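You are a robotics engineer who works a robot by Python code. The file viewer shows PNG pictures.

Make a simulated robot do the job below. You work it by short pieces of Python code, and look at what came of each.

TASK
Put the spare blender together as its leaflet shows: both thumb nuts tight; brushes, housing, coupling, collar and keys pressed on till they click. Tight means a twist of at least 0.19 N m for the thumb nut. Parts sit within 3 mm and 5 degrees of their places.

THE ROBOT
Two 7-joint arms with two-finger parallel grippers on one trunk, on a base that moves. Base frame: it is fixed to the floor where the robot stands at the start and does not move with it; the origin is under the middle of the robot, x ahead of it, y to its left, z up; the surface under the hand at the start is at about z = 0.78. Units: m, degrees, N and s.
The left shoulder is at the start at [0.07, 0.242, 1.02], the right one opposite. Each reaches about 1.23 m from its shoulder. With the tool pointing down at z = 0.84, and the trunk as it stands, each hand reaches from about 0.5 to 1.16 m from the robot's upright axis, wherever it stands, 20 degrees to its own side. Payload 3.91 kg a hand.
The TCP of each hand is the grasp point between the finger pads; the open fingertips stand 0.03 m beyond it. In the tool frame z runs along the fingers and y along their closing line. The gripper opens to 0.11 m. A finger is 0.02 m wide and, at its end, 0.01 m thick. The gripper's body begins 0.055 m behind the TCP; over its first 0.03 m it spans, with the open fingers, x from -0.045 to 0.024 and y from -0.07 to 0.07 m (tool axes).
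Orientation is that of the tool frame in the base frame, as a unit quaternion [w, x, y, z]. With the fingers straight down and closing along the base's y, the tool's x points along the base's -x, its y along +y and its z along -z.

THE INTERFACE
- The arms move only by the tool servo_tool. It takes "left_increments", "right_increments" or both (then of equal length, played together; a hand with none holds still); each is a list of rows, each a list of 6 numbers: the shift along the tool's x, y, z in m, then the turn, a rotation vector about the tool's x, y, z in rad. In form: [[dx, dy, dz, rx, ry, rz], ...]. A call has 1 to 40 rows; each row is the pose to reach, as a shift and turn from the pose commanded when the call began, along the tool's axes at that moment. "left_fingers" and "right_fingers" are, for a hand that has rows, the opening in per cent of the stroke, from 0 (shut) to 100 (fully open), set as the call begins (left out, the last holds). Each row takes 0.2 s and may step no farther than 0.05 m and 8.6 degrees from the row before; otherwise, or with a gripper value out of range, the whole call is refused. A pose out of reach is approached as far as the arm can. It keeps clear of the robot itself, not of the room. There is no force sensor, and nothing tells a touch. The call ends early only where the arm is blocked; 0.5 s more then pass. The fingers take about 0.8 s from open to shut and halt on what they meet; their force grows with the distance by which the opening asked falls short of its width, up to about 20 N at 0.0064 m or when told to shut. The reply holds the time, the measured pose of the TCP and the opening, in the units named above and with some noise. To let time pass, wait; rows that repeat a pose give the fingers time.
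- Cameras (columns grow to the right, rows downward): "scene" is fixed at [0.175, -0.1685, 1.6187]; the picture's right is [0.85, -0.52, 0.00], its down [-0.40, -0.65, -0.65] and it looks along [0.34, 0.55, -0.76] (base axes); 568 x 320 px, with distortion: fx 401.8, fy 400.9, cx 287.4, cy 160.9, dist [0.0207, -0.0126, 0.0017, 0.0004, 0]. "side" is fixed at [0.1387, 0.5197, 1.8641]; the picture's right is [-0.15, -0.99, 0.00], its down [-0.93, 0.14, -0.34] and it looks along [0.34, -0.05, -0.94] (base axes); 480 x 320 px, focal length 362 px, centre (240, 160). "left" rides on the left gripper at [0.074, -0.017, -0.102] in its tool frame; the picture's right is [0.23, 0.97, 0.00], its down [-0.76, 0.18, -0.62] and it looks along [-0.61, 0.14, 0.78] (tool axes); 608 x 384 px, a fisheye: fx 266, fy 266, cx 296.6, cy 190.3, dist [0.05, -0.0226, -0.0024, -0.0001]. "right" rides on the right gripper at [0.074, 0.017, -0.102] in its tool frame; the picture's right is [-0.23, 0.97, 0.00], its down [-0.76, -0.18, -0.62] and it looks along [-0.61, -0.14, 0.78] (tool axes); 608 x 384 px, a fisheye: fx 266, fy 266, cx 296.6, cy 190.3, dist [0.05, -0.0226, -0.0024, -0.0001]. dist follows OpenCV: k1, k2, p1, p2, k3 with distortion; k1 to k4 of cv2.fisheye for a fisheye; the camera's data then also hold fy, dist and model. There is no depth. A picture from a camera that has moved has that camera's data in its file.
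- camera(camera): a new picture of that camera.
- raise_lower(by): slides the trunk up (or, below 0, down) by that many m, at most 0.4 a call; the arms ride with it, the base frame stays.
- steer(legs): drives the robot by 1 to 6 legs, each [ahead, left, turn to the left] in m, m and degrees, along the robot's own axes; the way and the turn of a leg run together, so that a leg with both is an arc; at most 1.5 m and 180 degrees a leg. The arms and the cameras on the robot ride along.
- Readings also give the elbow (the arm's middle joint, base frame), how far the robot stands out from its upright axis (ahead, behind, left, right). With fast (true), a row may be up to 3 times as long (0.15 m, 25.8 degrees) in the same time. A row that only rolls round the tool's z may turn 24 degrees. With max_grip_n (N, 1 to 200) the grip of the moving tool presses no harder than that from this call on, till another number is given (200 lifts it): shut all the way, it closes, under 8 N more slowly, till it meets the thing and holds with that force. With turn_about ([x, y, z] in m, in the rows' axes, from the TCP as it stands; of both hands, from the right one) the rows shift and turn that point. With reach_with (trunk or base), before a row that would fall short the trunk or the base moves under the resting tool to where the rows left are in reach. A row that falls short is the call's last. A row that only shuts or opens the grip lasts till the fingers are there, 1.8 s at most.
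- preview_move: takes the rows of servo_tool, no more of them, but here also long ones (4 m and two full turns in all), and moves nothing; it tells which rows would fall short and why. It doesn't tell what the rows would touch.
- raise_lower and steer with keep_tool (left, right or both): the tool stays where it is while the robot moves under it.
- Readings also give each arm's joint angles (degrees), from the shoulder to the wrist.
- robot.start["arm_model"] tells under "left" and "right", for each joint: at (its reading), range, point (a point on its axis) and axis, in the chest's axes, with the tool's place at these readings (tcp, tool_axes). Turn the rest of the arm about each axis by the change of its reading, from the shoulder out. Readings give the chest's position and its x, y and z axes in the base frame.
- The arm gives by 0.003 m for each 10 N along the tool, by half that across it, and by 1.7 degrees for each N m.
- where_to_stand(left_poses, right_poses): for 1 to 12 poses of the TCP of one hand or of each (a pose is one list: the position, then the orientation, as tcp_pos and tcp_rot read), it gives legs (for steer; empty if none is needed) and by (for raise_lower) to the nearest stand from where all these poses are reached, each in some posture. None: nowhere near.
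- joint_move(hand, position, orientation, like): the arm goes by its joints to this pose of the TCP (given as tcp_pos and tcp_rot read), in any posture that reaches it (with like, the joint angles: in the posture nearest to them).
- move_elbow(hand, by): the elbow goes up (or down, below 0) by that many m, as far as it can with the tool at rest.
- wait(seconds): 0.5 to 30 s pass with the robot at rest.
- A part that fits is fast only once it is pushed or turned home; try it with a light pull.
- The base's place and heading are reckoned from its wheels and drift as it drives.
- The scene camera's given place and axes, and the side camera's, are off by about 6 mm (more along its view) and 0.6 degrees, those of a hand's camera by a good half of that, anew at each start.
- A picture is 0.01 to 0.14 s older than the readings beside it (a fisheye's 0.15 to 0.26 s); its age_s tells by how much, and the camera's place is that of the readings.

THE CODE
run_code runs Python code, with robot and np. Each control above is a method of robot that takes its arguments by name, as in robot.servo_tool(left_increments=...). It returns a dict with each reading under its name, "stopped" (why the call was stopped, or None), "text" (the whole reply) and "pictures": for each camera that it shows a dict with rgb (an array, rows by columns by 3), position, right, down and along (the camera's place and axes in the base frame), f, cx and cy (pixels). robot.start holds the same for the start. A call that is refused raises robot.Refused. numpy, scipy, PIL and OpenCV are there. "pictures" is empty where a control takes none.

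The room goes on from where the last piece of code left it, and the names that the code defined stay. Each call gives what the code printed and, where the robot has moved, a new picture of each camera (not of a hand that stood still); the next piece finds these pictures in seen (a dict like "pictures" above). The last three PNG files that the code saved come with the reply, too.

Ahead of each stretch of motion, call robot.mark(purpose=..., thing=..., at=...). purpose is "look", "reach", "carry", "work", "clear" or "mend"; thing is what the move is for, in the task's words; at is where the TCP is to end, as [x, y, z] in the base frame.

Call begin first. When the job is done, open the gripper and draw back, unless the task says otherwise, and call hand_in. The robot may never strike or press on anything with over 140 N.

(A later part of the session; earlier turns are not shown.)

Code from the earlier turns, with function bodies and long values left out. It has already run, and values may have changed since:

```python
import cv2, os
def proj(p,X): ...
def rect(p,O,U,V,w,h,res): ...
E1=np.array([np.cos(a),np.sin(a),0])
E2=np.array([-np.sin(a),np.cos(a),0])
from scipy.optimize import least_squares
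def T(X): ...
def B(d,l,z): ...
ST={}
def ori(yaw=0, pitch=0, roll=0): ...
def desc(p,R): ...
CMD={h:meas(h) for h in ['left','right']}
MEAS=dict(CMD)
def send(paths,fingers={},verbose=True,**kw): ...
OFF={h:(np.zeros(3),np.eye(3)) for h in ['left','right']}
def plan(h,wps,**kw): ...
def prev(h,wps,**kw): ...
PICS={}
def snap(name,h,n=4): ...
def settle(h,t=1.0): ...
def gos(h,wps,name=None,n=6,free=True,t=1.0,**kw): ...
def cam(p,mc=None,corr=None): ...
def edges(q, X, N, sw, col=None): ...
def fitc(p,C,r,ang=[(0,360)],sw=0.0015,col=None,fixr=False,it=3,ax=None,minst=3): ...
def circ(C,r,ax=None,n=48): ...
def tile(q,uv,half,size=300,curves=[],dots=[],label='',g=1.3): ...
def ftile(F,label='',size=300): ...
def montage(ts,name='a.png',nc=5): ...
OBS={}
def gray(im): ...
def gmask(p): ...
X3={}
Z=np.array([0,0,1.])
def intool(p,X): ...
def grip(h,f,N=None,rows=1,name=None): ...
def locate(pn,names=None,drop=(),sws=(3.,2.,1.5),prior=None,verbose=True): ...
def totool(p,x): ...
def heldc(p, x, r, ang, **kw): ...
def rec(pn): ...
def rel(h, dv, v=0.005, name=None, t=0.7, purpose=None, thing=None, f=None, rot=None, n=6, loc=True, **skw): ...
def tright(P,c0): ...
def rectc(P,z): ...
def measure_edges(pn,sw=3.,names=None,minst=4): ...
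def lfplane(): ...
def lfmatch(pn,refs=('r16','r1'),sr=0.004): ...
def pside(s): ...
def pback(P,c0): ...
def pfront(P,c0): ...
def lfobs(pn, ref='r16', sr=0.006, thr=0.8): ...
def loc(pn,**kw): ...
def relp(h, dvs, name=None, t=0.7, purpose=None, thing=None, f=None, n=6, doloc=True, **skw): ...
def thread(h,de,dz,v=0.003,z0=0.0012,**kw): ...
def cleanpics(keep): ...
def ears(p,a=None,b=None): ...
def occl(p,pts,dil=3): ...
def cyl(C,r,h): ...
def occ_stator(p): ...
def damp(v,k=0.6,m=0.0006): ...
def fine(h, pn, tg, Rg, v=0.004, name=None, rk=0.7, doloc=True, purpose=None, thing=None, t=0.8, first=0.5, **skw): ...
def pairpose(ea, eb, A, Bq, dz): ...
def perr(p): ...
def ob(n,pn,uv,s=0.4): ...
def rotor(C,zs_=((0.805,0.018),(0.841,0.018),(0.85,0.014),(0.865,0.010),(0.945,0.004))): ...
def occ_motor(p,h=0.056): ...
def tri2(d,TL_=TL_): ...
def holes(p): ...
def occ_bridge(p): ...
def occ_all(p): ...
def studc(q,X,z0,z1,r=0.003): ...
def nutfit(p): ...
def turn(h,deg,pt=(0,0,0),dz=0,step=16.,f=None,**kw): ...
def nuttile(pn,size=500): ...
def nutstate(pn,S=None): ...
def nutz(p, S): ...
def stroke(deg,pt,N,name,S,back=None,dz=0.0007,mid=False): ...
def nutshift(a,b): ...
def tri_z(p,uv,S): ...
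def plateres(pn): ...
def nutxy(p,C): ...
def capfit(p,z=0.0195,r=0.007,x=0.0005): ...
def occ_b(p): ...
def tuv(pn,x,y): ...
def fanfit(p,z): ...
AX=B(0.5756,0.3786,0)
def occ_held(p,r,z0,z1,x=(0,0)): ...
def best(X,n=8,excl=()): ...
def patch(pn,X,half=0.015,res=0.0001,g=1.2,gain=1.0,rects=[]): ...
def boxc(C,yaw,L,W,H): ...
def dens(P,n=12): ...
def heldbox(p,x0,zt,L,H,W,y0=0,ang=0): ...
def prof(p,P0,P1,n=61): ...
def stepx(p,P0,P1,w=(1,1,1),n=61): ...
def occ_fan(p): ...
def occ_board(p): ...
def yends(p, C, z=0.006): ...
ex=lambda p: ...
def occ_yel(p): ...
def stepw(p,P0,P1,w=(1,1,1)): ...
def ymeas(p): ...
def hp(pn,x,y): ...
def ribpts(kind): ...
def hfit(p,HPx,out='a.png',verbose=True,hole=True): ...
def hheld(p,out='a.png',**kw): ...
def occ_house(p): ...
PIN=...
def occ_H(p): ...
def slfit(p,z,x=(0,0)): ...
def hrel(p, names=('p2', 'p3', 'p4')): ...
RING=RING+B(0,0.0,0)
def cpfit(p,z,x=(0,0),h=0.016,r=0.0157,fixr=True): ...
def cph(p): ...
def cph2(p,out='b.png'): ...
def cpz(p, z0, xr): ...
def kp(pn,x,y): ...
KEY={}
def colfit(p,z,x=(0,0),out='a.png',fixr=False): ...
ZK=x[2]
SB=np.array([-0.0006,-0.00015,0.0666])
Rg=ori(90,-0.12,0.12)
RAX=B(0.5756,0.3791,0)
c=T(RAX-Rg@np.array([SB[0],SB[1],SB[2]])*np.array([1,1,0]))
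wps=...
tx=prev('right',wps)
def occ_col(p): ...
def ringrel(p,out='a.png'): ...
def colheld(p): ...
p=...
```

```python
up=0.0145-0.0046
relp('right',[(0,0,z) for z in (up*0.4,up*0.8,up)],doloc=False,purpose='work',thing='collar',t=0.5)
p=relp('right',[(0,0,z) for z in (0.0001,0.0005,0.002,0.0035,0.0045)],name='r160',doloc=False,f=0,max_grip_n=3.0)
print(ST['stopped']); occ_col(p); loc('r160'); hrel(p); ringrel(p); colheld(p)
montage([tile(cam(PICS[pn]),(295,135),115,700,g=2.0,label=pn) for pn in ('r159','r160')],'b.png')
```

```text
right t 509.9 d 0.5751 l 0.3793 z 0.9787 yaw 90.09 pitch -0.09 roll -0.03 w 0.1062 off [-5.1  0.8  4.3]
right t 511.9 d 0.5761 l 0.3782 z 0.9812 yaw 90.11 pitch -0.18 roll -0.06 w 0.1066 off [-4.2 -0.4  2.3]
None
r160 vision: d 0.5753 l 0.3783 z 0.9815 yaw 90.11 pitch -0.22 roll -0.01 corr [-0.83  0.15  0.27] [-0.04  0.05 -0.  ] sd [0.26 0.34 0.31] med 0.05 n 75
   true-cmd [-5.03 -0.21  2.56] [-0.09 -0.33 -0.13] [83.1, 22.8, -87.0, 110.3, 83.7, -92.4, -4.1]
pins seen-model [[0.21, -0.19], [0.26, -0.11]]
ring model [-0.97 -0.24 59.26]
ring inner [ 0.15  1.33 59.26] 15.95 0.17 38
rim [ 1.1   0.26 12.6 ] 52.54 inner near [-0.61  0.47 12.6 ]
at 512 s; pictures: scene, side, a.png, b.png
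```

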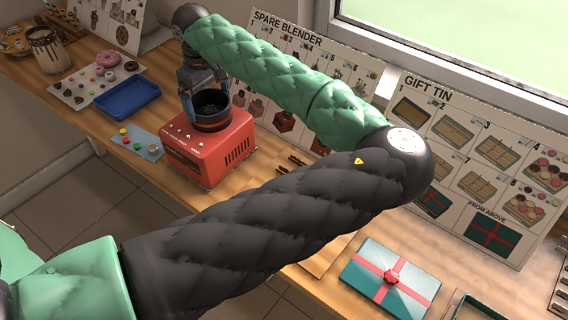

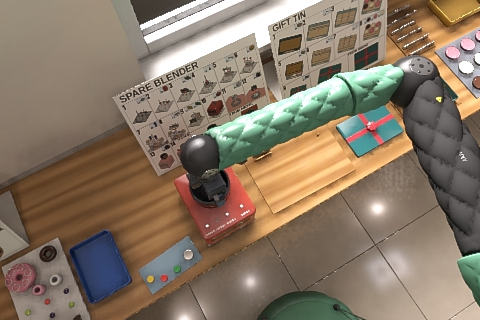

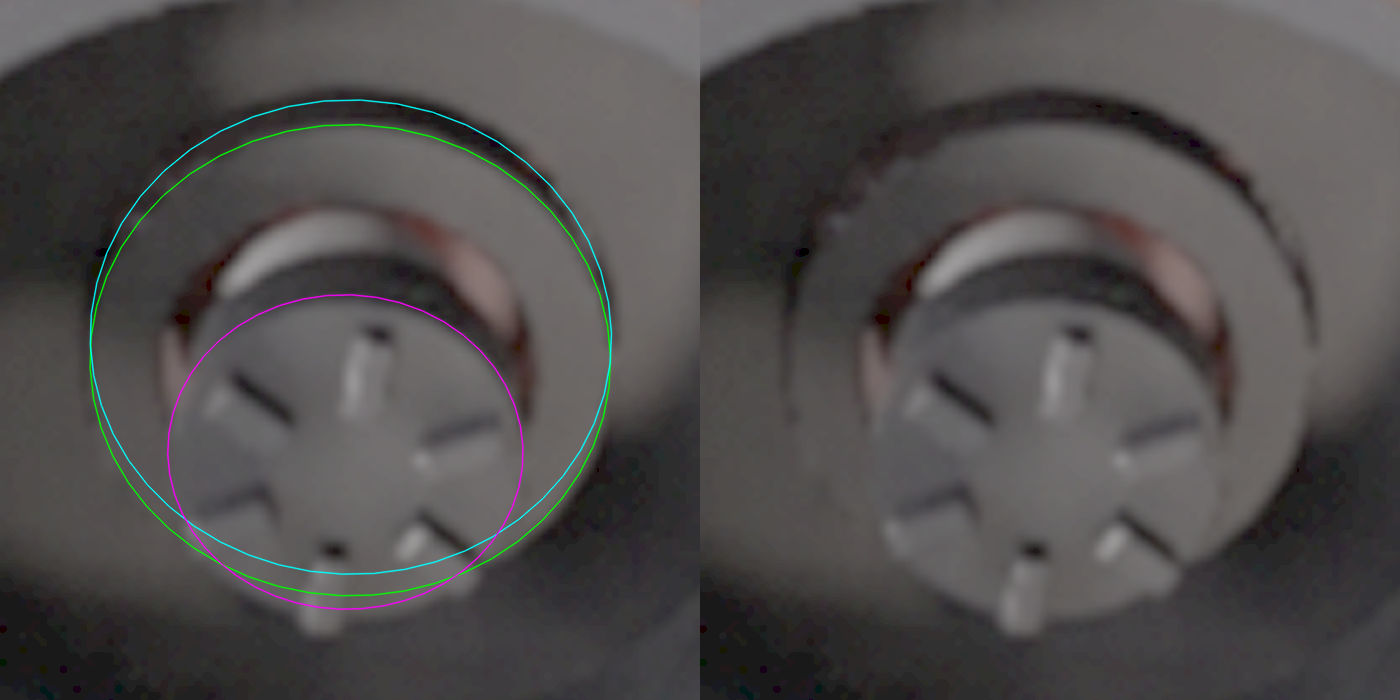

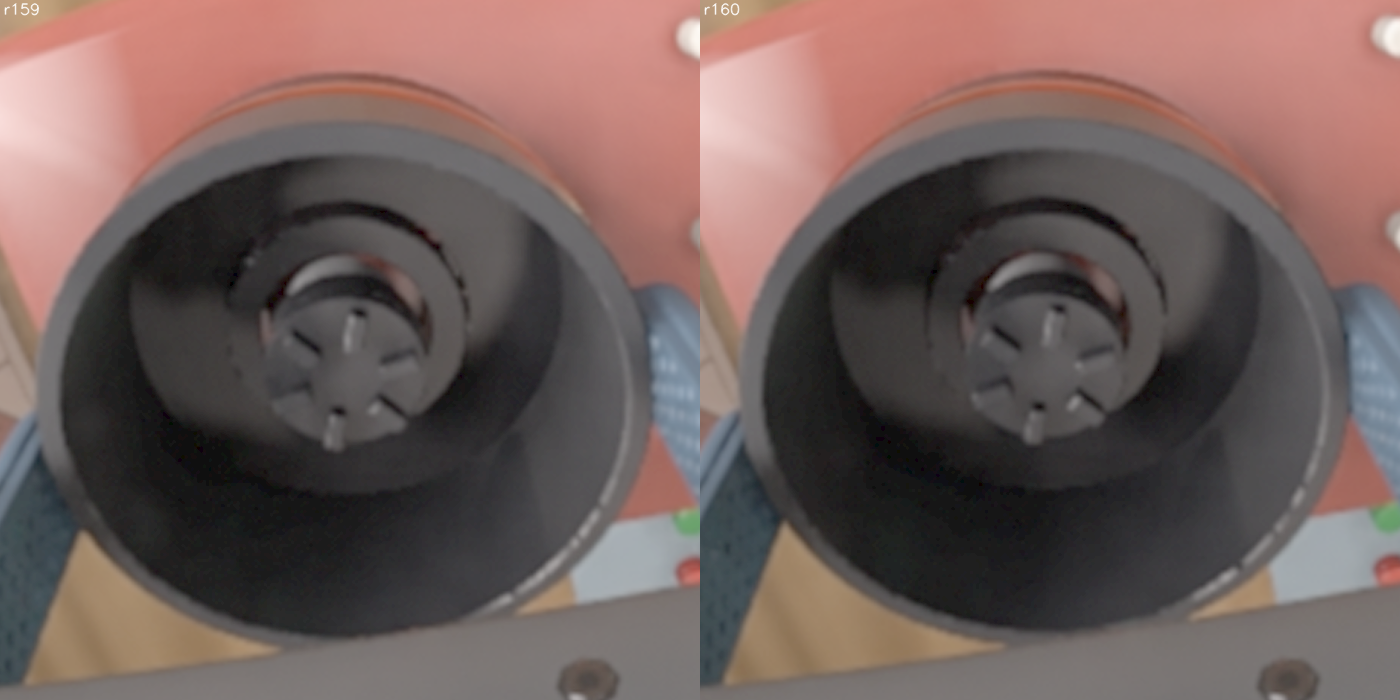

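```python
ts=[]
for pn in ('r133','r135','r153'):
    p=PICS[pn]
    for k_ in ('p3','p4'):
        Ft=fitc(p,PIN[k_],0.004,sw=0.0018,col=(0,-1,-1)); C=Ft['C']; q=cam(p)
        v=T(q['position']-C); a0=np.degrees(np.arctan2(v[1],v[0])); res=[]
        for h in (0.006,0.007,0.008,0.009,0.010):
            o,st=edges(q,*(lambda th:(C-Z*h+0.004*(np.cos(th)[:,None]*E1+np.sin(th)[:,None]*E2),np.cos(th)[:,None]*E1+np.sin(th)[:,None]*E2))(np.radians(np.arange(a0-40,a0+41,5.))),0.0018,(0,-1,-1))
            res.append(round(float(np.median(o))*1e3,2))
        print(pn,k_,np.round(T(C),4),res); ts.append(tile(q,Ft['uv'],16,300,[circ(C-Z*0.008,0.004)],label=pn+k_))
montage(ts,'a.png',6)
# lettering on the top: the height at which two views agree
def rtop(pn,z): return gray(rect(cam(PICS[pn]),B(0.485,0.395,z),-E2,-E1,0.085,0.022,0.0002)).astype(np.float32)
for a_,b_ in (('r135','r139'),('r133','r146'),('r135','r157')):
    out=[]
    for z in (0.908,0.910,0.912,0.914):
        A_,B_=rtop(a_,z),rtop(b_,z); c=cv2.matchTemplate(B_,A_[15:-15,15:-15],cv2.TM_CCOEFF_NORMED); j,i=np.unravel_index(c.argmax(),c.shape)
        dy=j-15+0.5*(c[j-1,i]-c[j+1,i])/(c[j-1,i]-2*c[j,i]+c[j+1,i]) if 0<j<30 else np.nan
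        out.append((z,round(float(dy*0.2),2),round(float((i-15)*0.2),2)))
    print(a_,b_,out)
```

```text
r133 p3 [0.4914 0.3738 0.9185] [0.34, -0.31, -0.93, -1.48, -1.6]
r133 p4 [0.4917 0.3297 0.9184] [0.13, -0.33, -0.79, -1.28, -1.55]
r135 p3 [0.4914 0.3745 0.9185] [0.27, -0.35, -0.96, -1.45, -1.6]
r135 p4 [0.4916 0.3304 0.9184] [0.17, -0.28, -0.72, -1.18, -1.52]
r153 p3 [0.4914 0.374  0.9185] [0.11, -0.44, -1.0, -1.45, -1.58]
r153 p4 [0.4916 0.33   0.9184] [0.07, -0.34, -0.74, -1.16, -1.49]
r135 r139 [(0.908, -0.25, 0.2), (0.91, 0.01, 0.0), (0.912, 0.26, -0.2), (0.914, 0.5, -0.2)]
r133 r146 [(0.908, -0.83, 0.0), (0.91, -0.53, -0.2), (0.912, -0.24, -0.4), (0.914, 0.04, -0.4)]
r135 r157 [(0.908, -0.93, 1.0), (0.91, -0.59, 0.8), (0.912, -0.27, 0.6), (0.914, 0.05, 0.4)]
at 512 s; pictures: a.png
```

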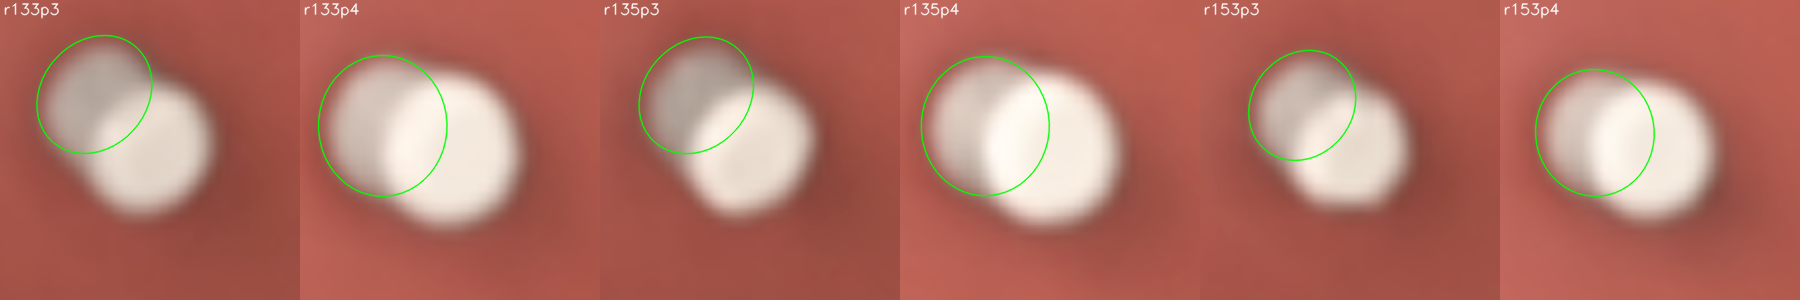

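```python
ZH=0.912
robot.mark(purpose='clear',thing='collar',at=[round(float(x),4) for x in MEAS['right'][0]])
grip('right',100,200)
KEY['kR']=B(0.4456,0.6069,0.7947); KEY['kG']=B(0.4495,0.5642,0.7947); KEY['kY']=B(0.4620,0.6407,0.7947); KEY['kS']=B(0.4671,0.5182,0.7987)
def occ_top(p): occ_H(p); occl(p,cyl(RAX+Z*0.912,0.054,0.055))
def keyfit(p,z,x=(0,0),r=0.0093,h=0.012,held=False,out='a.png',fixr=True):
    F2=heldc(p,[*x,z],r,[(125,235)] if held else [(95,265)],sw=0.002,fixr=fixr); F3=heldc(p,[*x,z+h],r,[(-55,55)] if held else [(-75,75)],sw=0.002,fixr=fixr)
    for n,f_ in (('top',F2),('foot',F3)): print(n,np.round(f_['x']*1e3,2),round(f_['r']*1e3,2),round(f_['rms'],2),f_['n'])
    q=cam(p); montage([ftile(F2,'top',400),ftile(F3,'foot',400),tile(q,F2['uv'],50,400,g=1.4)],out); return F2,F3
def tokey(k_,thing,w1,clear,Rg,fopen,name,split,via=[]):
    kk=T(KEY[k_]); zt=KEY[k_][2]
    w2=via+[(B(kk[0],kk[1],zt+0.095),Rg,0.035),(B(kk[0],kk[1],zt+0.06),Rg,0.02),(B(kk[0],kk[1],zt+0.039),Rg,0.01)]
    path=plan('right',w1+w2); k=next(i for i,(x,_) in enumerate(path) if split(T(x+OFF['right'][0])))+1
    tx=prev('right',w1+w2); print(len(path),k,tx)
    if 'every row' not in tx: return None
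    robot.mark(purpose='clear',thing=clear,at=[round(float(x),4) for x in path[k-1][0]])
    r=send({'right':path[:k]},{},verbose=False)
    if r['stopped']: return None
    robot.mark(purpose='reach',thing=thing,at=[round(float(x),4) for x in w2[-1][0]])
    send({'right':path[k:]},{'right':fopen},verbose=False); settle('right',0.8)
    p=snap(name,'right',6); occ_top(p); loc(name); return p
p0=cam(PICS['r160'])['tool2'][0]; Rg=ori(90); OFF['right']=(B(-0.0046,0.0,0.0042),OFF['right'][1])
w1=[(p0+Z*0.024,Rg,0.012),(p0+B(-0.02,0.04,0.034),Rg,0.025)]
p=tokey('kR','red key',w1,'collar',Rg,24,'r161',lambda x:x[1]>0.40,via=[(B(0.47,0.57,0.995),Rg,0.04)])
if p is not None:
    x=intool(p,KEY['kR']); print(np.round(x*1e3,1)); keyfit(p,x[2],x[:2],fixr=False)
```

```text
right t 513.3 w 0.1100 d 0.5751 l 0.3782 z 0.9823 yaw 90.10 pitch -0.18 roll 0.09
17 4 every row is in reach
r161 vision: d 0.4462 l 0.6082 z 0.8327 yaw 90.02 pitch 0.13 roll 0.26 corr [-0.54 -0.06 -0.32] [-0.02  0.02  0.03] sd [0.4  0.56 0.53] med 0.11 n 16
   true-cmd [-4.02  1.33  3.2 ] [ 0.13 -0.04 -0.02] [74.4, -1.7, -97.0, 100.0, 73.2, -86.0, 12.0]
[ 1.4  0.4 38. ]
top [ 1.2e-01 -3.0e-02  3.8e+01] 9.21 0.03 43
foot [-0.15 -0.2  50.  ] 9.29 0.06 38
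at 518 s; pictures: scene, right, side, a.png
```

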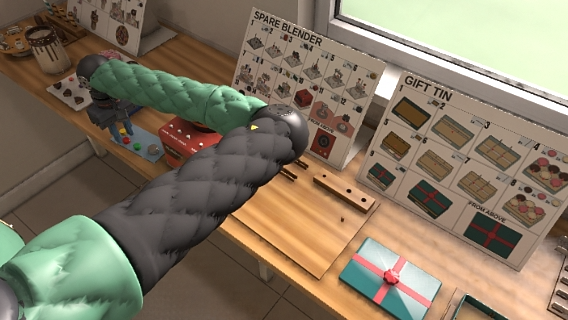

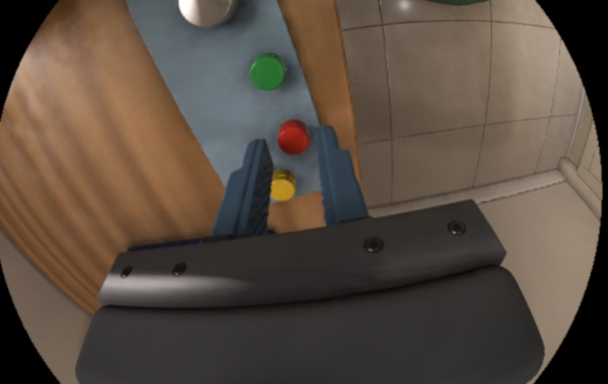

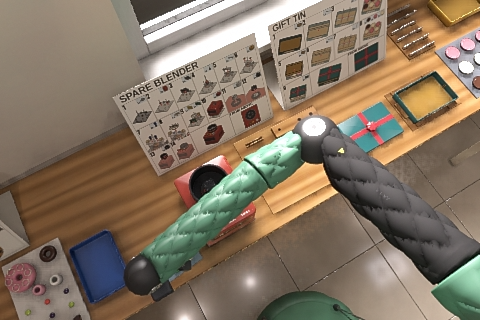

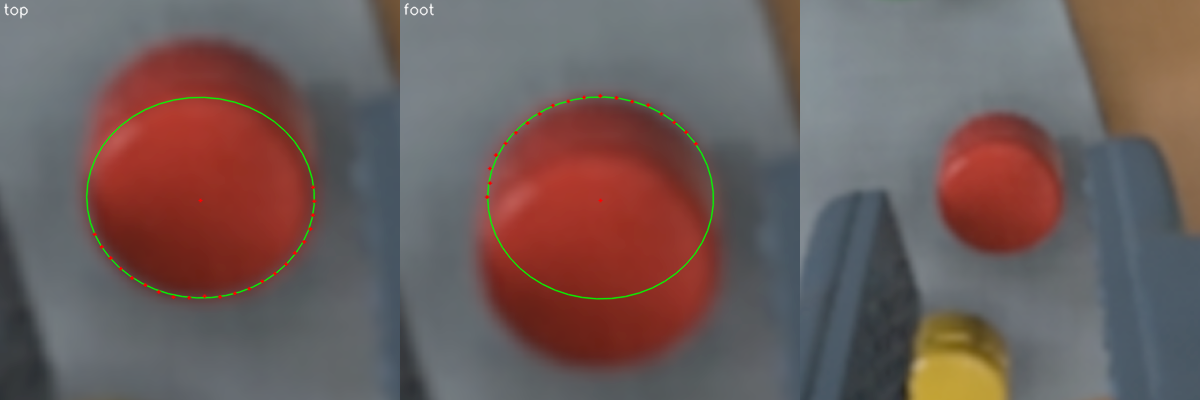

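```python
KR={'kR':0.0093,'kG':0.0093,'kY':0.0093,'kS':0.0131}
def keyobs(pn,names):
    p=PICS[pn]; q=cam(p); m=gmask(p)
    for k_ in names:
        v=T(KEY[k_]-q['position']); a0=np.degrees(np.arctan2(v[1],v[0]))
        c=circ(KEY[k_],KR[k_]+0.001); uv=proj(q,c).astype(int)
        if uv.min()<2 or uv[:,0].max()>605 or uv[:,1].max()>381 or (m[uv[:,1],uv[:,0]]>0).mean()<0.95: continue
        F=fitc(p,KEY[k_],KR[k_],ang=[(a0-85,a0+85)],sw=0.0025,fixr=True); X3[k_]=KEY[k_]; OBS.setdefault(k_,{})[pn]=(F['uv'],0.3); print(k_,np.round(T(F['C']-KEY[k_])*1e3,2),round(F['rms'],2))
keyobs('r161',KEY); locate('r161'); keyobs('r161',KEY); p=PICS['r161']; print(np.round(intool(p,KEY['kR'])*1e3,2))
```

```text
kG [0.52 1.39 0.  ] 0.06
r161 vision: d 0.4461 l 0.6081 z 0.8329 yaw 90.02 pitch 0.12 roll 0.25 corr [-0.66 -0.2  -0.17] [-0.03  0.01  0.03] sd [0.24 0.49 0.44] med 0.14 n 19
kG [0.45 1.29 0.  ] 0.06
[ 1.27  0.3  38.15]
at 518 s; pictures: none, as the robot has not moved
```

```python
for k_ in KEY: OBS.pop(k_,None); X3.pop(k_,None)
KH={}
def pickkey(k_,thing,pn,x,n1,n2,Rg,h=0.012,zb=0.0327):
    # x: the key's top centre in the tool axes of picture pn
    t,R=cam(PICS[pn])['tool2']; X=t+R@np.array(x); r=KR[k_]
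    p=fine('right',pn,X+Z*(zb-h),Rg,v=0.007,name=n1,purpose='reach',thing=thing,t=0.7)
    if ST['stopped']: return
    occ_top(p); loc(n1); x=intool(p,X); print('model',np.round(x*1e3,1)); F2,F3=keyfit(p,x[2],x[:2],r,h)
    xm=(F2['x']+F3['x'])/2
    if abs(xm[1])>0.002 or abs(xm[0])>0.0025 or not(0.031<x[2]+h<0.0345): print('NOT CLOSED'); return
    grip('right',0,12)
    if ST['stopped']: return
    p=relp('right',[(0,0,0.003),(0,0,0.010),(0,0,0.022)],name=n2,doloc=False,purpose='carry',thing=thing,t=0.5,f=0,max_grip_n=200)
    F2,F3=keyfit(p,x[2],(xm[0],0),r,h,held=True,out='b.png'); KH[k_]=np.array([(F2['x'][0]+F3['x'][0])/2,-0.00012,x[2]+h]); print('held',np.round(KH[k_]*1e3,2))
pickkey('kR','red key','r161',[0.0,-0.0001,0.0381],'r162','r163',ori(90))
```

```text
right t 520.1 w 0.0263
r162 vision: d 0.4464 l 0.6078 z 0.8139 yaw 90.03 pitch 0.10 roll 0.23 corr [-0.31 -0.03 -0.21] [-0.04  0.01  0.06] sd [0.41 0.56 0.51] med 0.13 n 11
   true-cmd [-3.75  0.9   1.82] [ 0.19  0.11 -0.  ] [73.6, -1.8, -98.5, 99.1, 72.3, -84.5, 11.8]
model [-0.3  0.3 19.2]
top [ 0.1   0.04 19.17] 9.3 0.08 43
foot [-0.26  0.17 31.17] 9.3 0.06 38
right t 521.5 w 0.0181 d 0.4465 l 0.6076 z 0.8150 yaw 90.01 pitch -0.34 roll 0.11
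right t 523.0 d 0.4465 l 0.6085 z 0.8376 yaw 90.00 pitch -0.16 roll -0.26 w 0.0180 off [-3.7  1.5  3.5]
top [ 0.03 -0.1  19.17] 9.3 0.1 28
foot [-0.49 -0.14 31.17] 9.3 0.07 28
held [-0.23 -0.12 31.17]
at 523 s; pictures: scene, right, side, a.png, b.png
```

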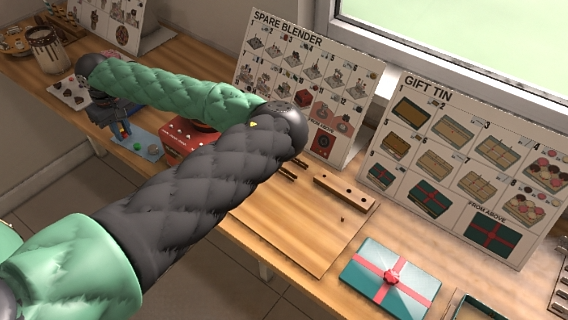

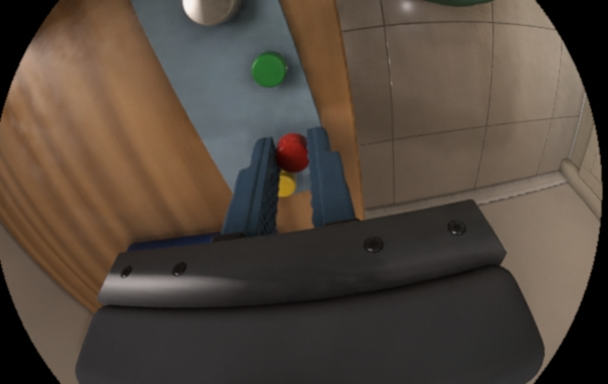

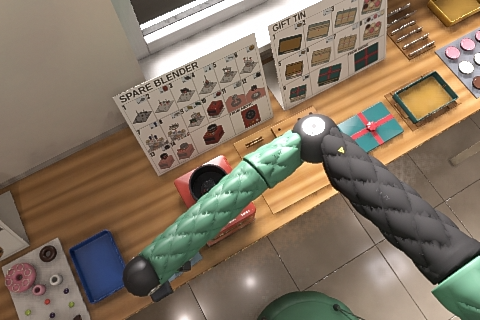

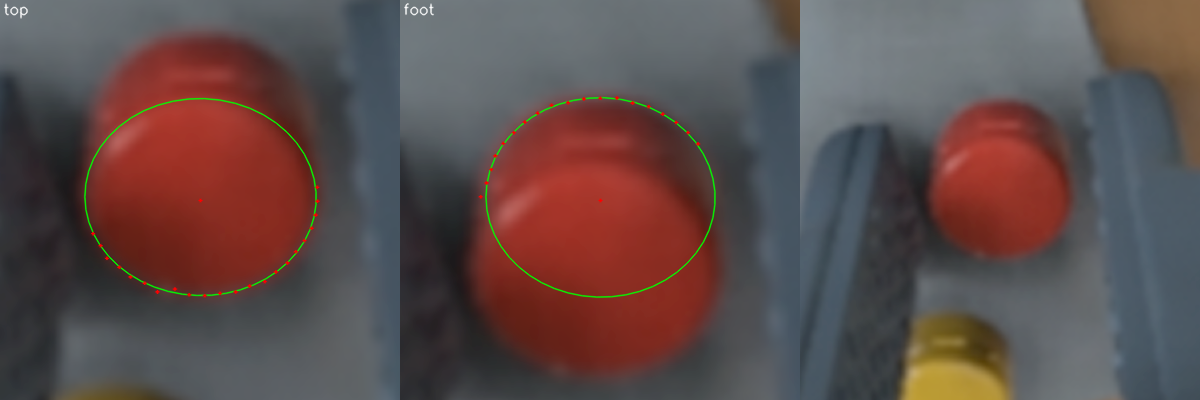

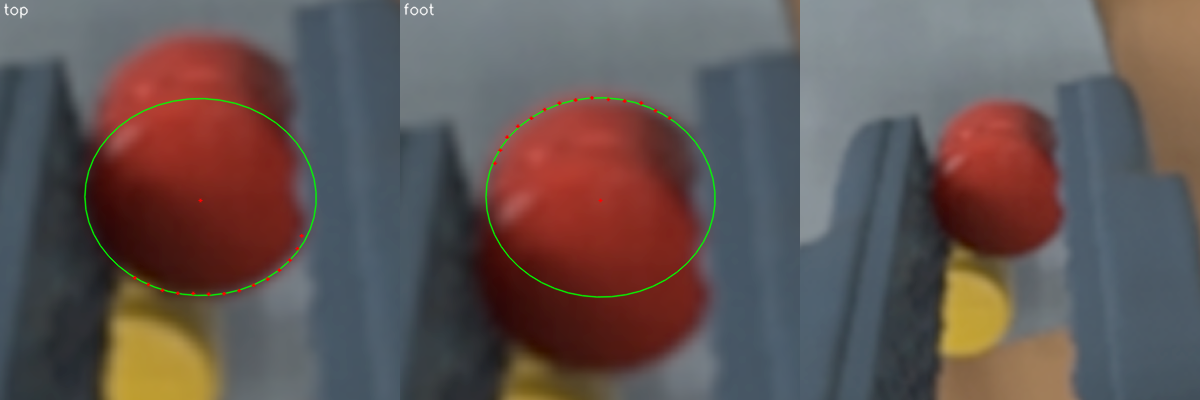

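```python
acc={k_:[] for k_ in PIN}
for pn in ('r139','r140','r146','r147','r148','r149','r153'):
    p=PICS[pn]; d={}
    for k_ in PIN:
        F=fitc(p,PIN[k_],0.004,sw=0.0018,col=(0,-1,-1)); d[k_]=F['C']
    m=np.mean([d[k_]-PIN[k_] for k_ in('p2','p3','p4')],0)
    for k_ in PIN: acc[k_].append(T(d[k_]-m))
for k_ in PIN:
    a_=np.array(acc[k_]); print(k_,np.round(np.median(a_,0),5),np.round(a_.std(0)*1e3,2))
PIN={k_:B(*np.median(acc[k_],0)) for k_ in PIN}
def pinloc(pn,names):
    # shift the picture's pose so that the seen pins fall on their places
    p=PICS[pn]; o=[]; ts=[]
    for k_ in names:
        F=fitc(p,PIN[k_],0.004,sw=0.0025,col=(0,-1,-1)); F=fitc(p,F['C'],0.004,sw=0.0015,col=(0,-1,-1)); o.append(F['uv']); ts.append(ftile(F,k_,300)); print(k_,np.round(T(F['C']-PIN[k_])*1e3,2)[:2],round(F['r']*1e3,2),round(F['rms'],2))
    c0=p['corr'].copy()
    def rs(x):
        q=cam(p,None,c0+np.r_[x[:3]*1e-3,0,0,np.radians(x[3])]); return np.r_[np.concatenate([(proj(q,PIN[k_])-u)/0.15 for k_,u in zip(names,o)]),x[:3]/np.array([1,1,0.5]),x[3]/0.08]
    s=least_squares(rs,np.zeros(4)); p['corr']=c0+np.r_[s.x[:3]*1e-3,0,0,np.radians(s.x[3])]
    t,R=cam(p)['tool2']; print('pins:',desc(t,R),'shift',np.round(T(s.x[:3]),2),'true-cmd',np.round(T(t-CMD['right'][0])*1e3,2)); return ts
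def keyto(k_,pin,thing,name,Rg,hov=0.005,via=None):
    SBk=KH[k_]; c=T(PIN[pin]-Rg@SBk); p0=T(MEAS['right'][0]); zt=c[2]+hov+0.016
    wps=(via or [(B(p0[0]+0.003,p0[1]-0.01,0.93),Rg,0.035),(B(0.478,0.50,zt+0.002),Rg,0.035)])+[(B(c[0]-0.003,c[1]+0.002,zt),Rg,0.025),(B(c[0]-0.0005,c[1],c[2]+hov),Rg,0.007)]
    tx=prev('right',wps); print(tx)
    if 'every row' not in tx: return
    p=gos('right',wps,name,purpose='carry',thing=thing,t=0.8); occ_top(p); loc(name); return p
OFF['right']=(B(-0.0048,0.0002,0.0040),OFF['right'][1])
p=keyto('kR','p1','red key','r164',ori(90))
if p is not None:
    ts=pinloc('r164',('p2','p3','p4')); print('pin in tool',np.round(intool(p,PIN['p1'])*1e3,2),'key',np.round(KH['kR']*1e3,2)); montage(ts,'a.png')
```

```text
p1 [0.49083 0.43456 0.91871] [0.37 0.26 0.  ]
p2 [0.49125 0.40426 0.91863] [0.05 0.1  0.  ]
p3 [0.49137 0.37417 0.91855] [0.04 0.02 0.  ]
p4 [0.49157 0.33011 0.91843] [0.04 0.1  0.  ]
every row is in reach
right t 526.7 d 0.4903 l 0.4340 z 0.9541 yaw 90.03 pitch -0.17 roll 0.37 w 0.0180 | err mm [ 0.08 -0.34 -0.79] deg [-0.17  0.37  0.03] off [-4.7 -0.1  3.2] q [ 81  17 -89 116  81 -92   7]
r164 vision: d 0.4903 l 0.4340 z 0.9541 yaw 90.03 pitch -0.17 roll 0.37 corr [0. 0. 0.] [0. 0. 0.] sd [0.6 0.6 0.6] med -1.00 n 0
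   true-cmd [-4.72 -0.14  3.21] [-0.16  0.07 -0.01] [81.1, 17.2, -89.4, 115.5, 81.3, -91.6, 6.9]
p2 [-0.56 -0.55] 3.78 0.07
p3 [-0.55 -0.38] 3.88 0.08
p4 [0. 0.] 4.0 nan
pins: d 0.4908 l 0.4343 z 0.9550 yaw 89.80 pitch -0.17 roll 0.37 shift [0.5  0.26 0.88] true-cmd [-4.23  0.12  4.09]
pin in tool [-0.41 -0.28 36.25] key [-0.23 -0.12 31.17]
at 527 s; pictures: scene, right, side, a.png
```

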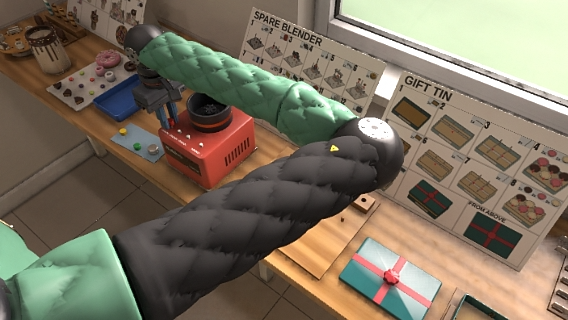

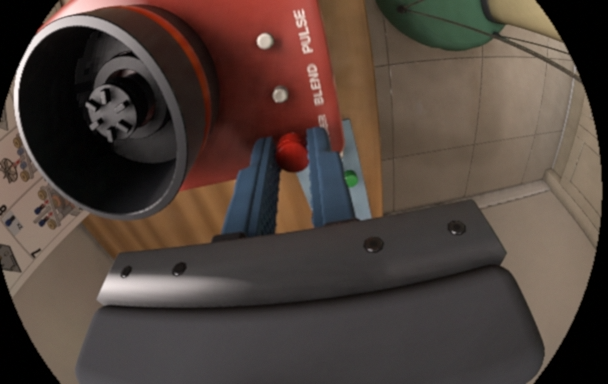

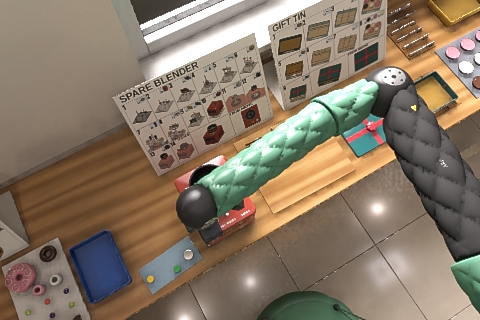

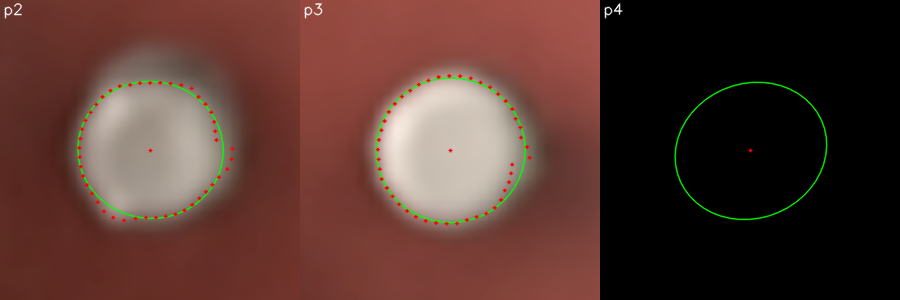

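```python
p=PICS['r164']; p['corr']=np.zeros(6)
PIN['p1']=B(0.49105,0.43435,0.9187)
ts=pinloc('r164',('p2','p3')); print('pin in tool',np.round(intool(p,PIN['p1'])*1e3,2),'key',np.round(KH['kR']*1e3,2))
```

```text
p2 [-0.56 -0.55] 3.78 0.07
p3 [-0.55 -0.38] 3.88 0.08
pins: d 0.4908 l 0.4344 z 0.9545 yaw 90.03 pitch -0.17 roll 0.37 shift [0.5  0.38 0.4 ] true-cmd [-4.22  0.24  3.61]
pin in tool [-0.08 -0.5  35.78] key [-0.23 -0.12 31.17]
at 527 s; pictures: none, as the robot has not moved
```

```python
def keystate(pn,k_,pin,names,h=0.012):
    p=PICS[pn]; p['corr']=np.zeros(6); pinloc(pn,names); x=intool(p,PIN[pin])
    F2=heldc(p,[KH[k_][0],0,KH[k_][2]-h],KR[k_],[(125,235)],sw=0.002,fixr=True)
    print('pin in tool',np.round(x*1e3,2),'housing top %.2f'%(intool(p,np.r_[PIN[pin][:2],ZH])[2]*1e3),'key top',np.round(F2['x']*1e3,2),F2['n'])
    q=cam(p); return tile(q,proj(q,totool(p,[0,0,0.026])),32,500,g=1.5,label=pn)
t0_=keystate('r164','kR','p1',('p2','p3'))
p=relp('right',[(0.0002,0,-z) for z in (0.002,0.004,0.006,0.0075)],name='r165',doloc=False,purpose='carry',thing='red key',t=0.6)
montage([t0_,keystate('r165','kR','p1',('p2','p3'))],'a.png')
```

```text
p2 [-0.56 -0.55] 3.78 0.07
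p3 [-0.55 -0.38] 3.88 0.08
pins: d 0.4908 l 0.4344 z 0.9545 yaw 90.03 pitch -0.17 roll 0.37 shift [0.5  0.38 0.4 ] true-cmd [-4.22  0.24  3.61]
pin in tool [-0.08 -0.5  35.78] housing top 42.48 key top [ 0.05  0.03 19.17] 28
right t 528.5 d 0.4914 l 0.4338 z 0.9456 yaw 90.00 pitch -0.08 roll 0.29 w 0.0180 off [-3.8 -0.3  2.2]
p2 [ 0.82 -0.99] 3.81 0.06
p3 [ 0.81 -0.55] 3.97 0.11
pins: d 0.4904 l 0.4343 z 0.9466 yaw 90.00 pitch -0.08 roll 0.29 shift [-0.96  0.55  1.  ] true-cmd [-4.78  0.2   3.24]
pin in tool [-0.05 -0.77 27.91] housing top 34.61 key top [-0.82  1.1  19.17] 26
at 528 s; pictures: scene, right, side, a.png
```

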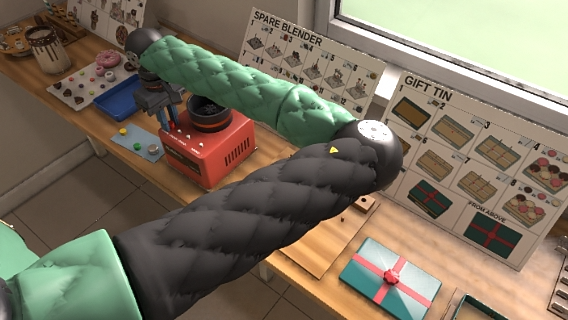

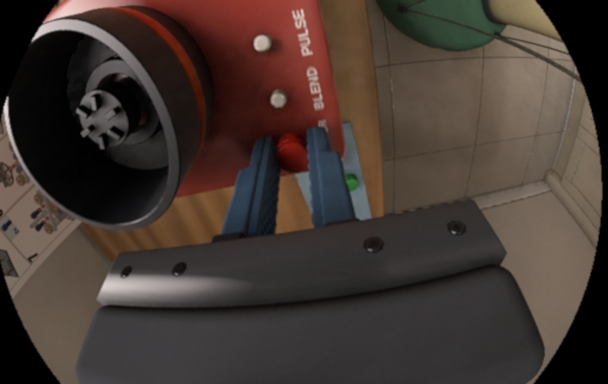

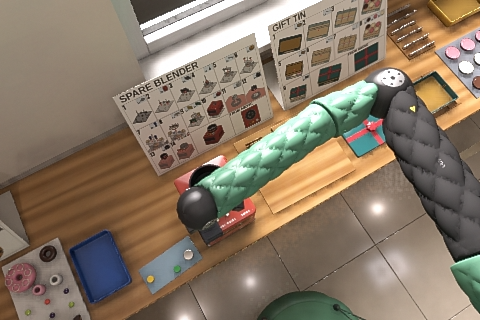

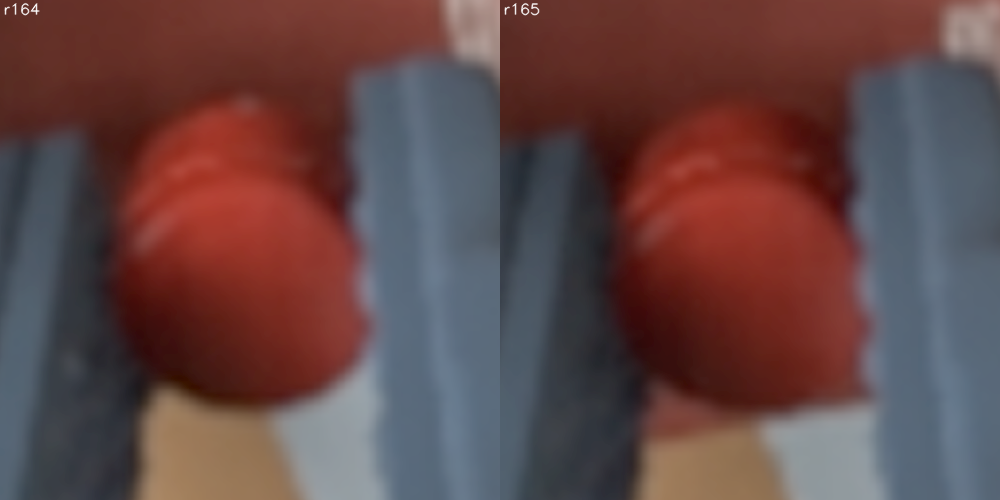

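```python
p=relp('right',[(0.0003,0,-z) for z in (0.002,0.0045,0.007,0.0087,0.0095)],name='r166',doloc=False,purpose='work',thing='red key',t=0.5)
print(ST['stopped']); montage([t0_,keystate('r166','kR','p1',('p2','p3'))],'a.png')
```

```text
right t 530.0 d 0.4926 l 0.4341 z 0.9425 yaw 90.05 pitch -0.16 roll 0.24 w 0.0180 off [-3.  -0.1  8.6]
None
p2 [ 1.56 -0.44] 3.81 0.11
p3 [ 1.69 -0.33] 3.79 0.11
pins: d 0.4909 l 0.4344 z 0.9427 yaw 90.00 pitch -0.16 roll 0.24 shift [-1.62  0.34  0.22] true-cmd [-4.58  0.27  8.87]
pin in tool [-1.000e-02 -2.200e-01  2.404e+01] housing top 30.74 key top [ 0.07  0.   19.17] 28
at 530 s; pictures: scene, right, side, a.png
```

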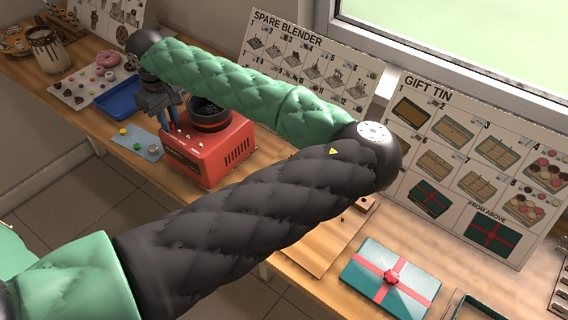

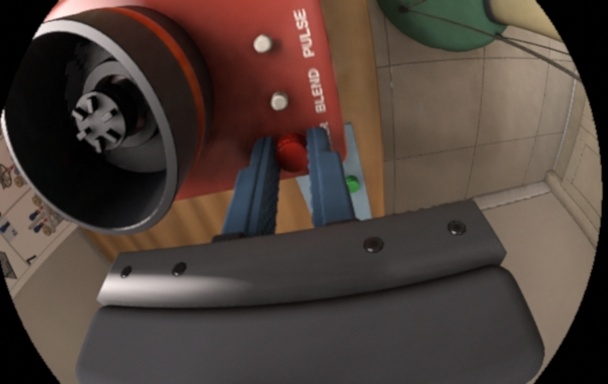

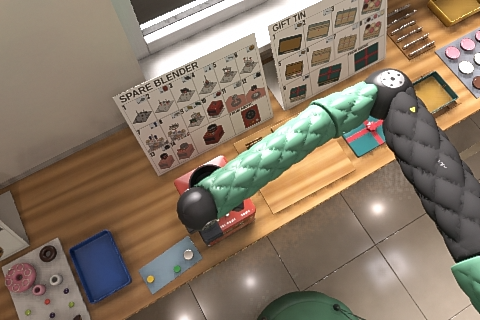

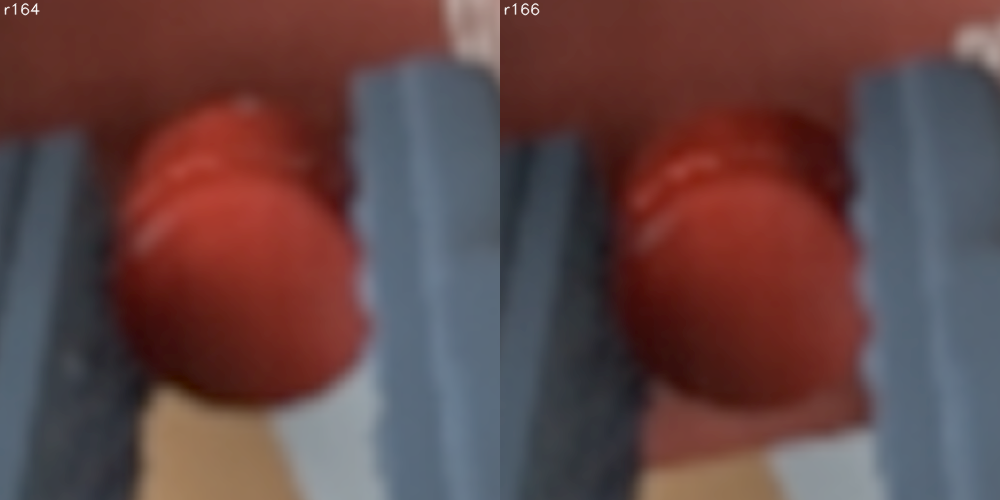

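```python
import inspect
print(T(MEAS['right'][0]), T(CMD['right'][0]))
```

```text
[0.49255275 0.43407053 0.94252031] [0.495507   0.43413328 0.93387274]
at 530 s; pictures: none, as the robot has not moved
```

```python
p=relp('right',[(0,0,0.003),(0,0,0.0054)],name='r167',doloc=False,purpose='work',thing='red key',t=0.5)
a=keystate('r167','kR','p1',('p2','p3'))
montage([a],'a.png')
```

```text
right t 531.1 d 0.4925 l 0.4341 z 0.9425 yaw 90.01 pitch -0.10 roll 0.16 w 0.0180 off [-3.  -0.1  3.3]
p2 [ 1.56 -0.5 ] 3.84 0.13
p3 [ 1.63 -0.38] 3.78 0.1
pins: d 0.4909 l 0.4344 z 0.9428 yaw 89.99 pitch -0.10 roll 0.16 shift [-1.61  0.38  0.27] true-cmd [-4.64  0.31  3.52]
pin in tool [ 0.05 -0.25 24.09] housing top 30.79 key top [ 0.1   0.02 19.17] 28
at 531 s; pictures: scene, side, a.png
```

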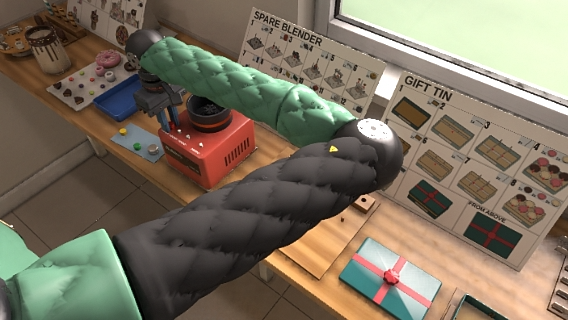

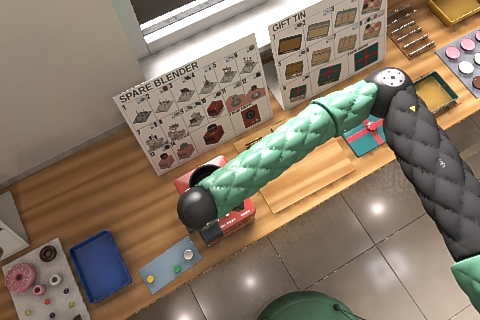

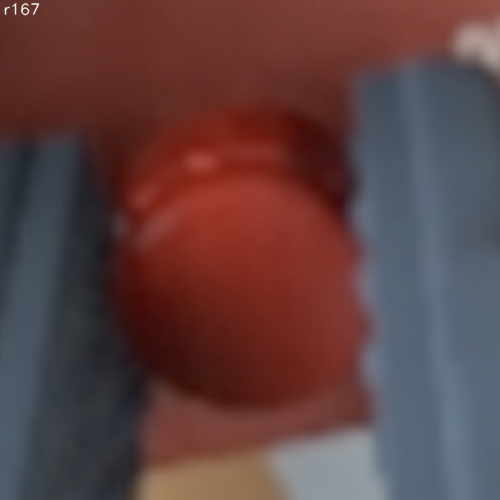

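```python
p=relp('right',[(0,0,z) for z in (0.0001,0.0005,0.002,0.0035,0.0045)],name='r168',doloc=False,purpose='work',thing='red key',f=0,max_grip_n=1.8,t=0.5)
b=keystate('r168','kR','p1',('p2','p3'))
montage([a,b],'a.png')
```

```text
right t 533.3 d 0.4909 l 0.4356 z 0.9460 yaw 90.06 pitch 0.11 roll -0.22 w 0.0185 off [-4.6  1.5  2.2]
p2 [0.44 1.05] 3.84 0.07
p3 [0.47 0.9 ] 3.89 0.11
pins: d 0.4905 l 0.4347 z 0.9456 yaw 90.05 pitch 0.11 roll -0.22 shift [-0.39 -0.89 -0.38] true-cmd [-5.02  0.6   1.86]
pin in tool [ 0.43 -0.46 26.94] housing top 33.64 key top [-1.62 -0.1  19.17] 23
at 533 s; pictures: scene, right, side, a.png
```

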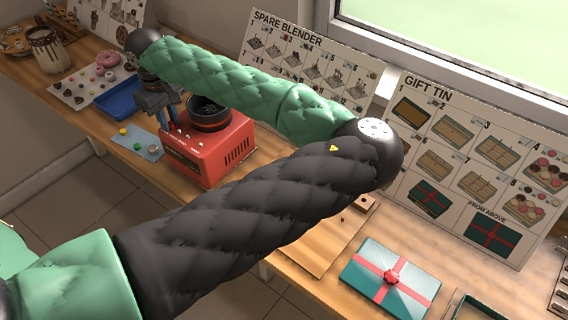

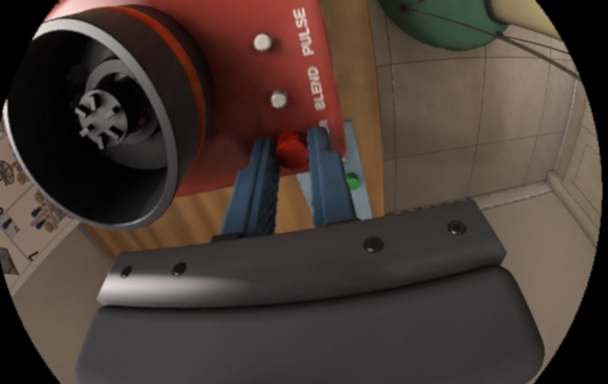

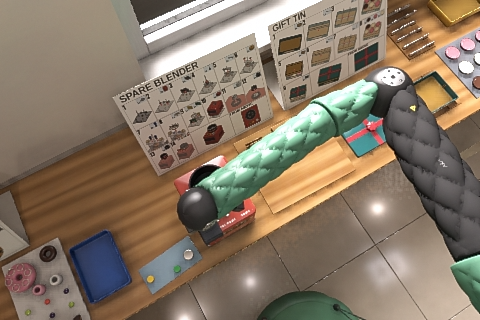

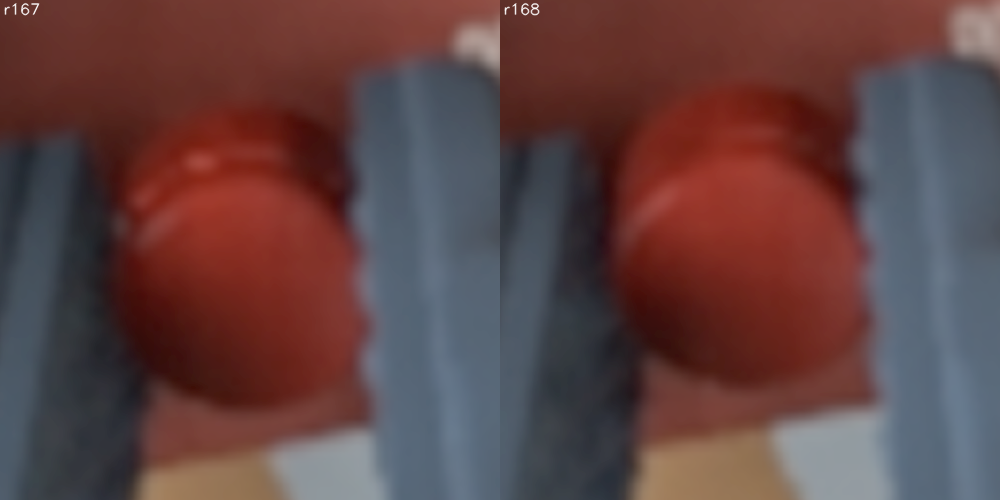

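```python
robot.mark(purpose='clear',thing='red key',at=[round(float(x),4) for x in B(0.489,0.44,0.975)])
grip('right',24,200)
OFF['right']=(B(-0.0047,0.0002,0.0036),OFF['right'][1])
Rg=ori(90,0,0)
w1=[(B(0.4905,0.4347,0.957),Rg,0.008),(B(0.489,0.442,0.975),Rg,0.02)]
p=tokey('kG','green key',w1,'red key',Rg,24,'r169',lambda x:x[2]>0.965,via=[(B(0.468,0.52,0.965),Rg,0.035)])
x=intool(p,KEY['kG']); print(np.round(x*1e3,1)); F2,F3=keyfit(p,x[2],x[:2],KR['kG'])
```

```text
right t 534.6 w 0.0269 d 0.4931 l 0.4352 z 0.9465 yaw 89.96 pitch -0.01 roll -0.10
13 3 every row is in reach
r169 vision: d 0.4497 l 0.5637 z 0.8336 yaw 90.07 pitch -0.02 roll 0.01 corr [ 0.81 -0.5   0.46] [-0.03 -0.04  0.  ] sd [0.31 0.17 0.52] med 0.09 n 23
   true-cmd [-4.45 -0.35  3.46] [-0.18  0.08  0.06] [74.5, 2.7, -97.3, 104.3, 72.5, -86.1, 11.9]
[-0.6  0.2 38.9]
top [-0.31 -0.18 38.86] 9.3 0.05 43
foot [-0.39 -0.37 50.86] 9.3 0.05 38
at 539 s; pictures: scene, right, side, a.png
```

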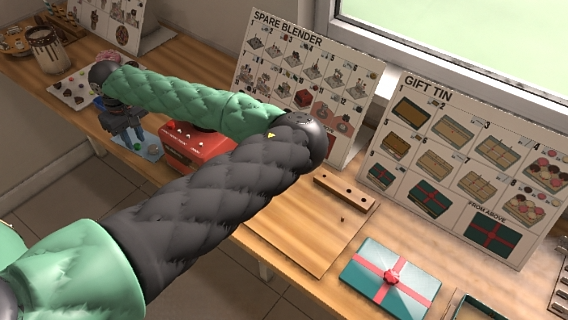

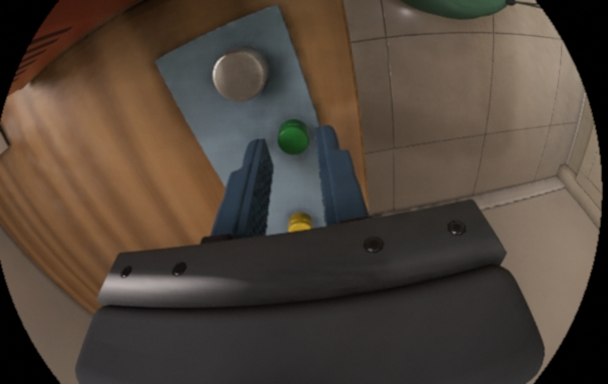

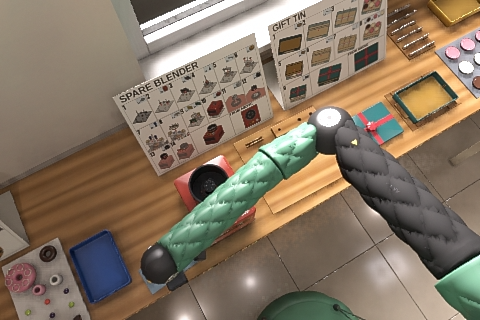

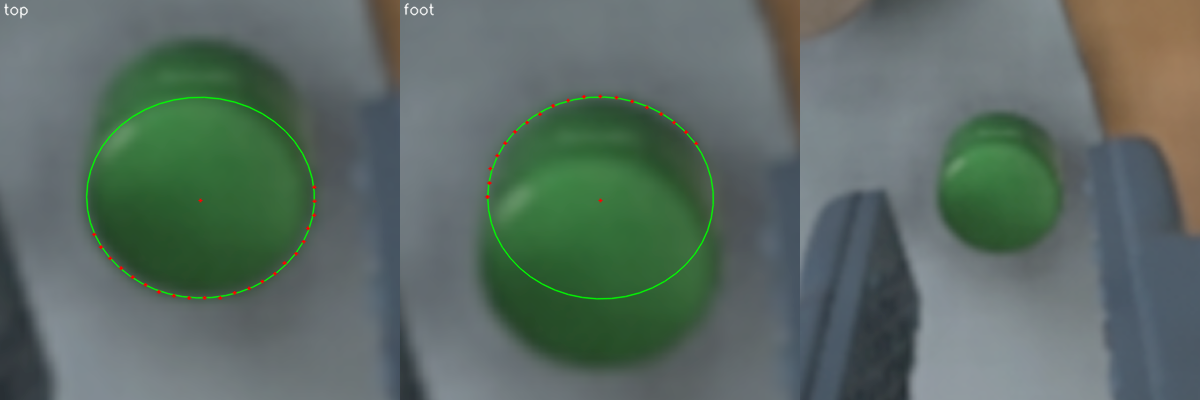

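```python
pickkey('kG','green key','r169',[-0.00035,-0.00027,0.03886],'r170','r171',Rg,zb=0.0332)
```

```text
right t 540.9 w 0.0269
r170 vision: d 0.4498 l 0.5631 z 0.8162 yaw 90.03 pitch -0.01 roll -0.02 corr [-1.06 -0.16 -0.7 ] [-0.02  0.04  0.02] sd [0.32 0.17 0.51] med 0.13 n 23
   true-cmd [-4.6  -1.07  3.79] [-0.18  0.05  0.07] [73.5, 2.7, -98.2, 103.5, 71.3, -85.3, 11.5]
model [-0.9 -0.2 21.5]
top [-1.11 -0.03 21.52] 9.3 0.1 43
foot [-1.23 -0.1  33.52] 9.3 0.08 38
right t 542.1 w 0.0184 d 0.4506 l 0.5658 z 0.8179 yaw 90.04 pitch 0.16 roll -0.37
right t 543.6 d 0.4506 l 0.5647 z 0.8379 yaw 90.04 pitch 0.05 roll -0.28 w 0.0177 off [-3.8  0.5  3.4]
top [-1.4  -0.26 21.52] 9.3 0.04 28
foot [-1.5  -0.38 33.52] 9.3 0.05 28
held [-1.45 -0.12 33.52]
at 544 s; pictures: scene, right, side, a.png, b.png
```

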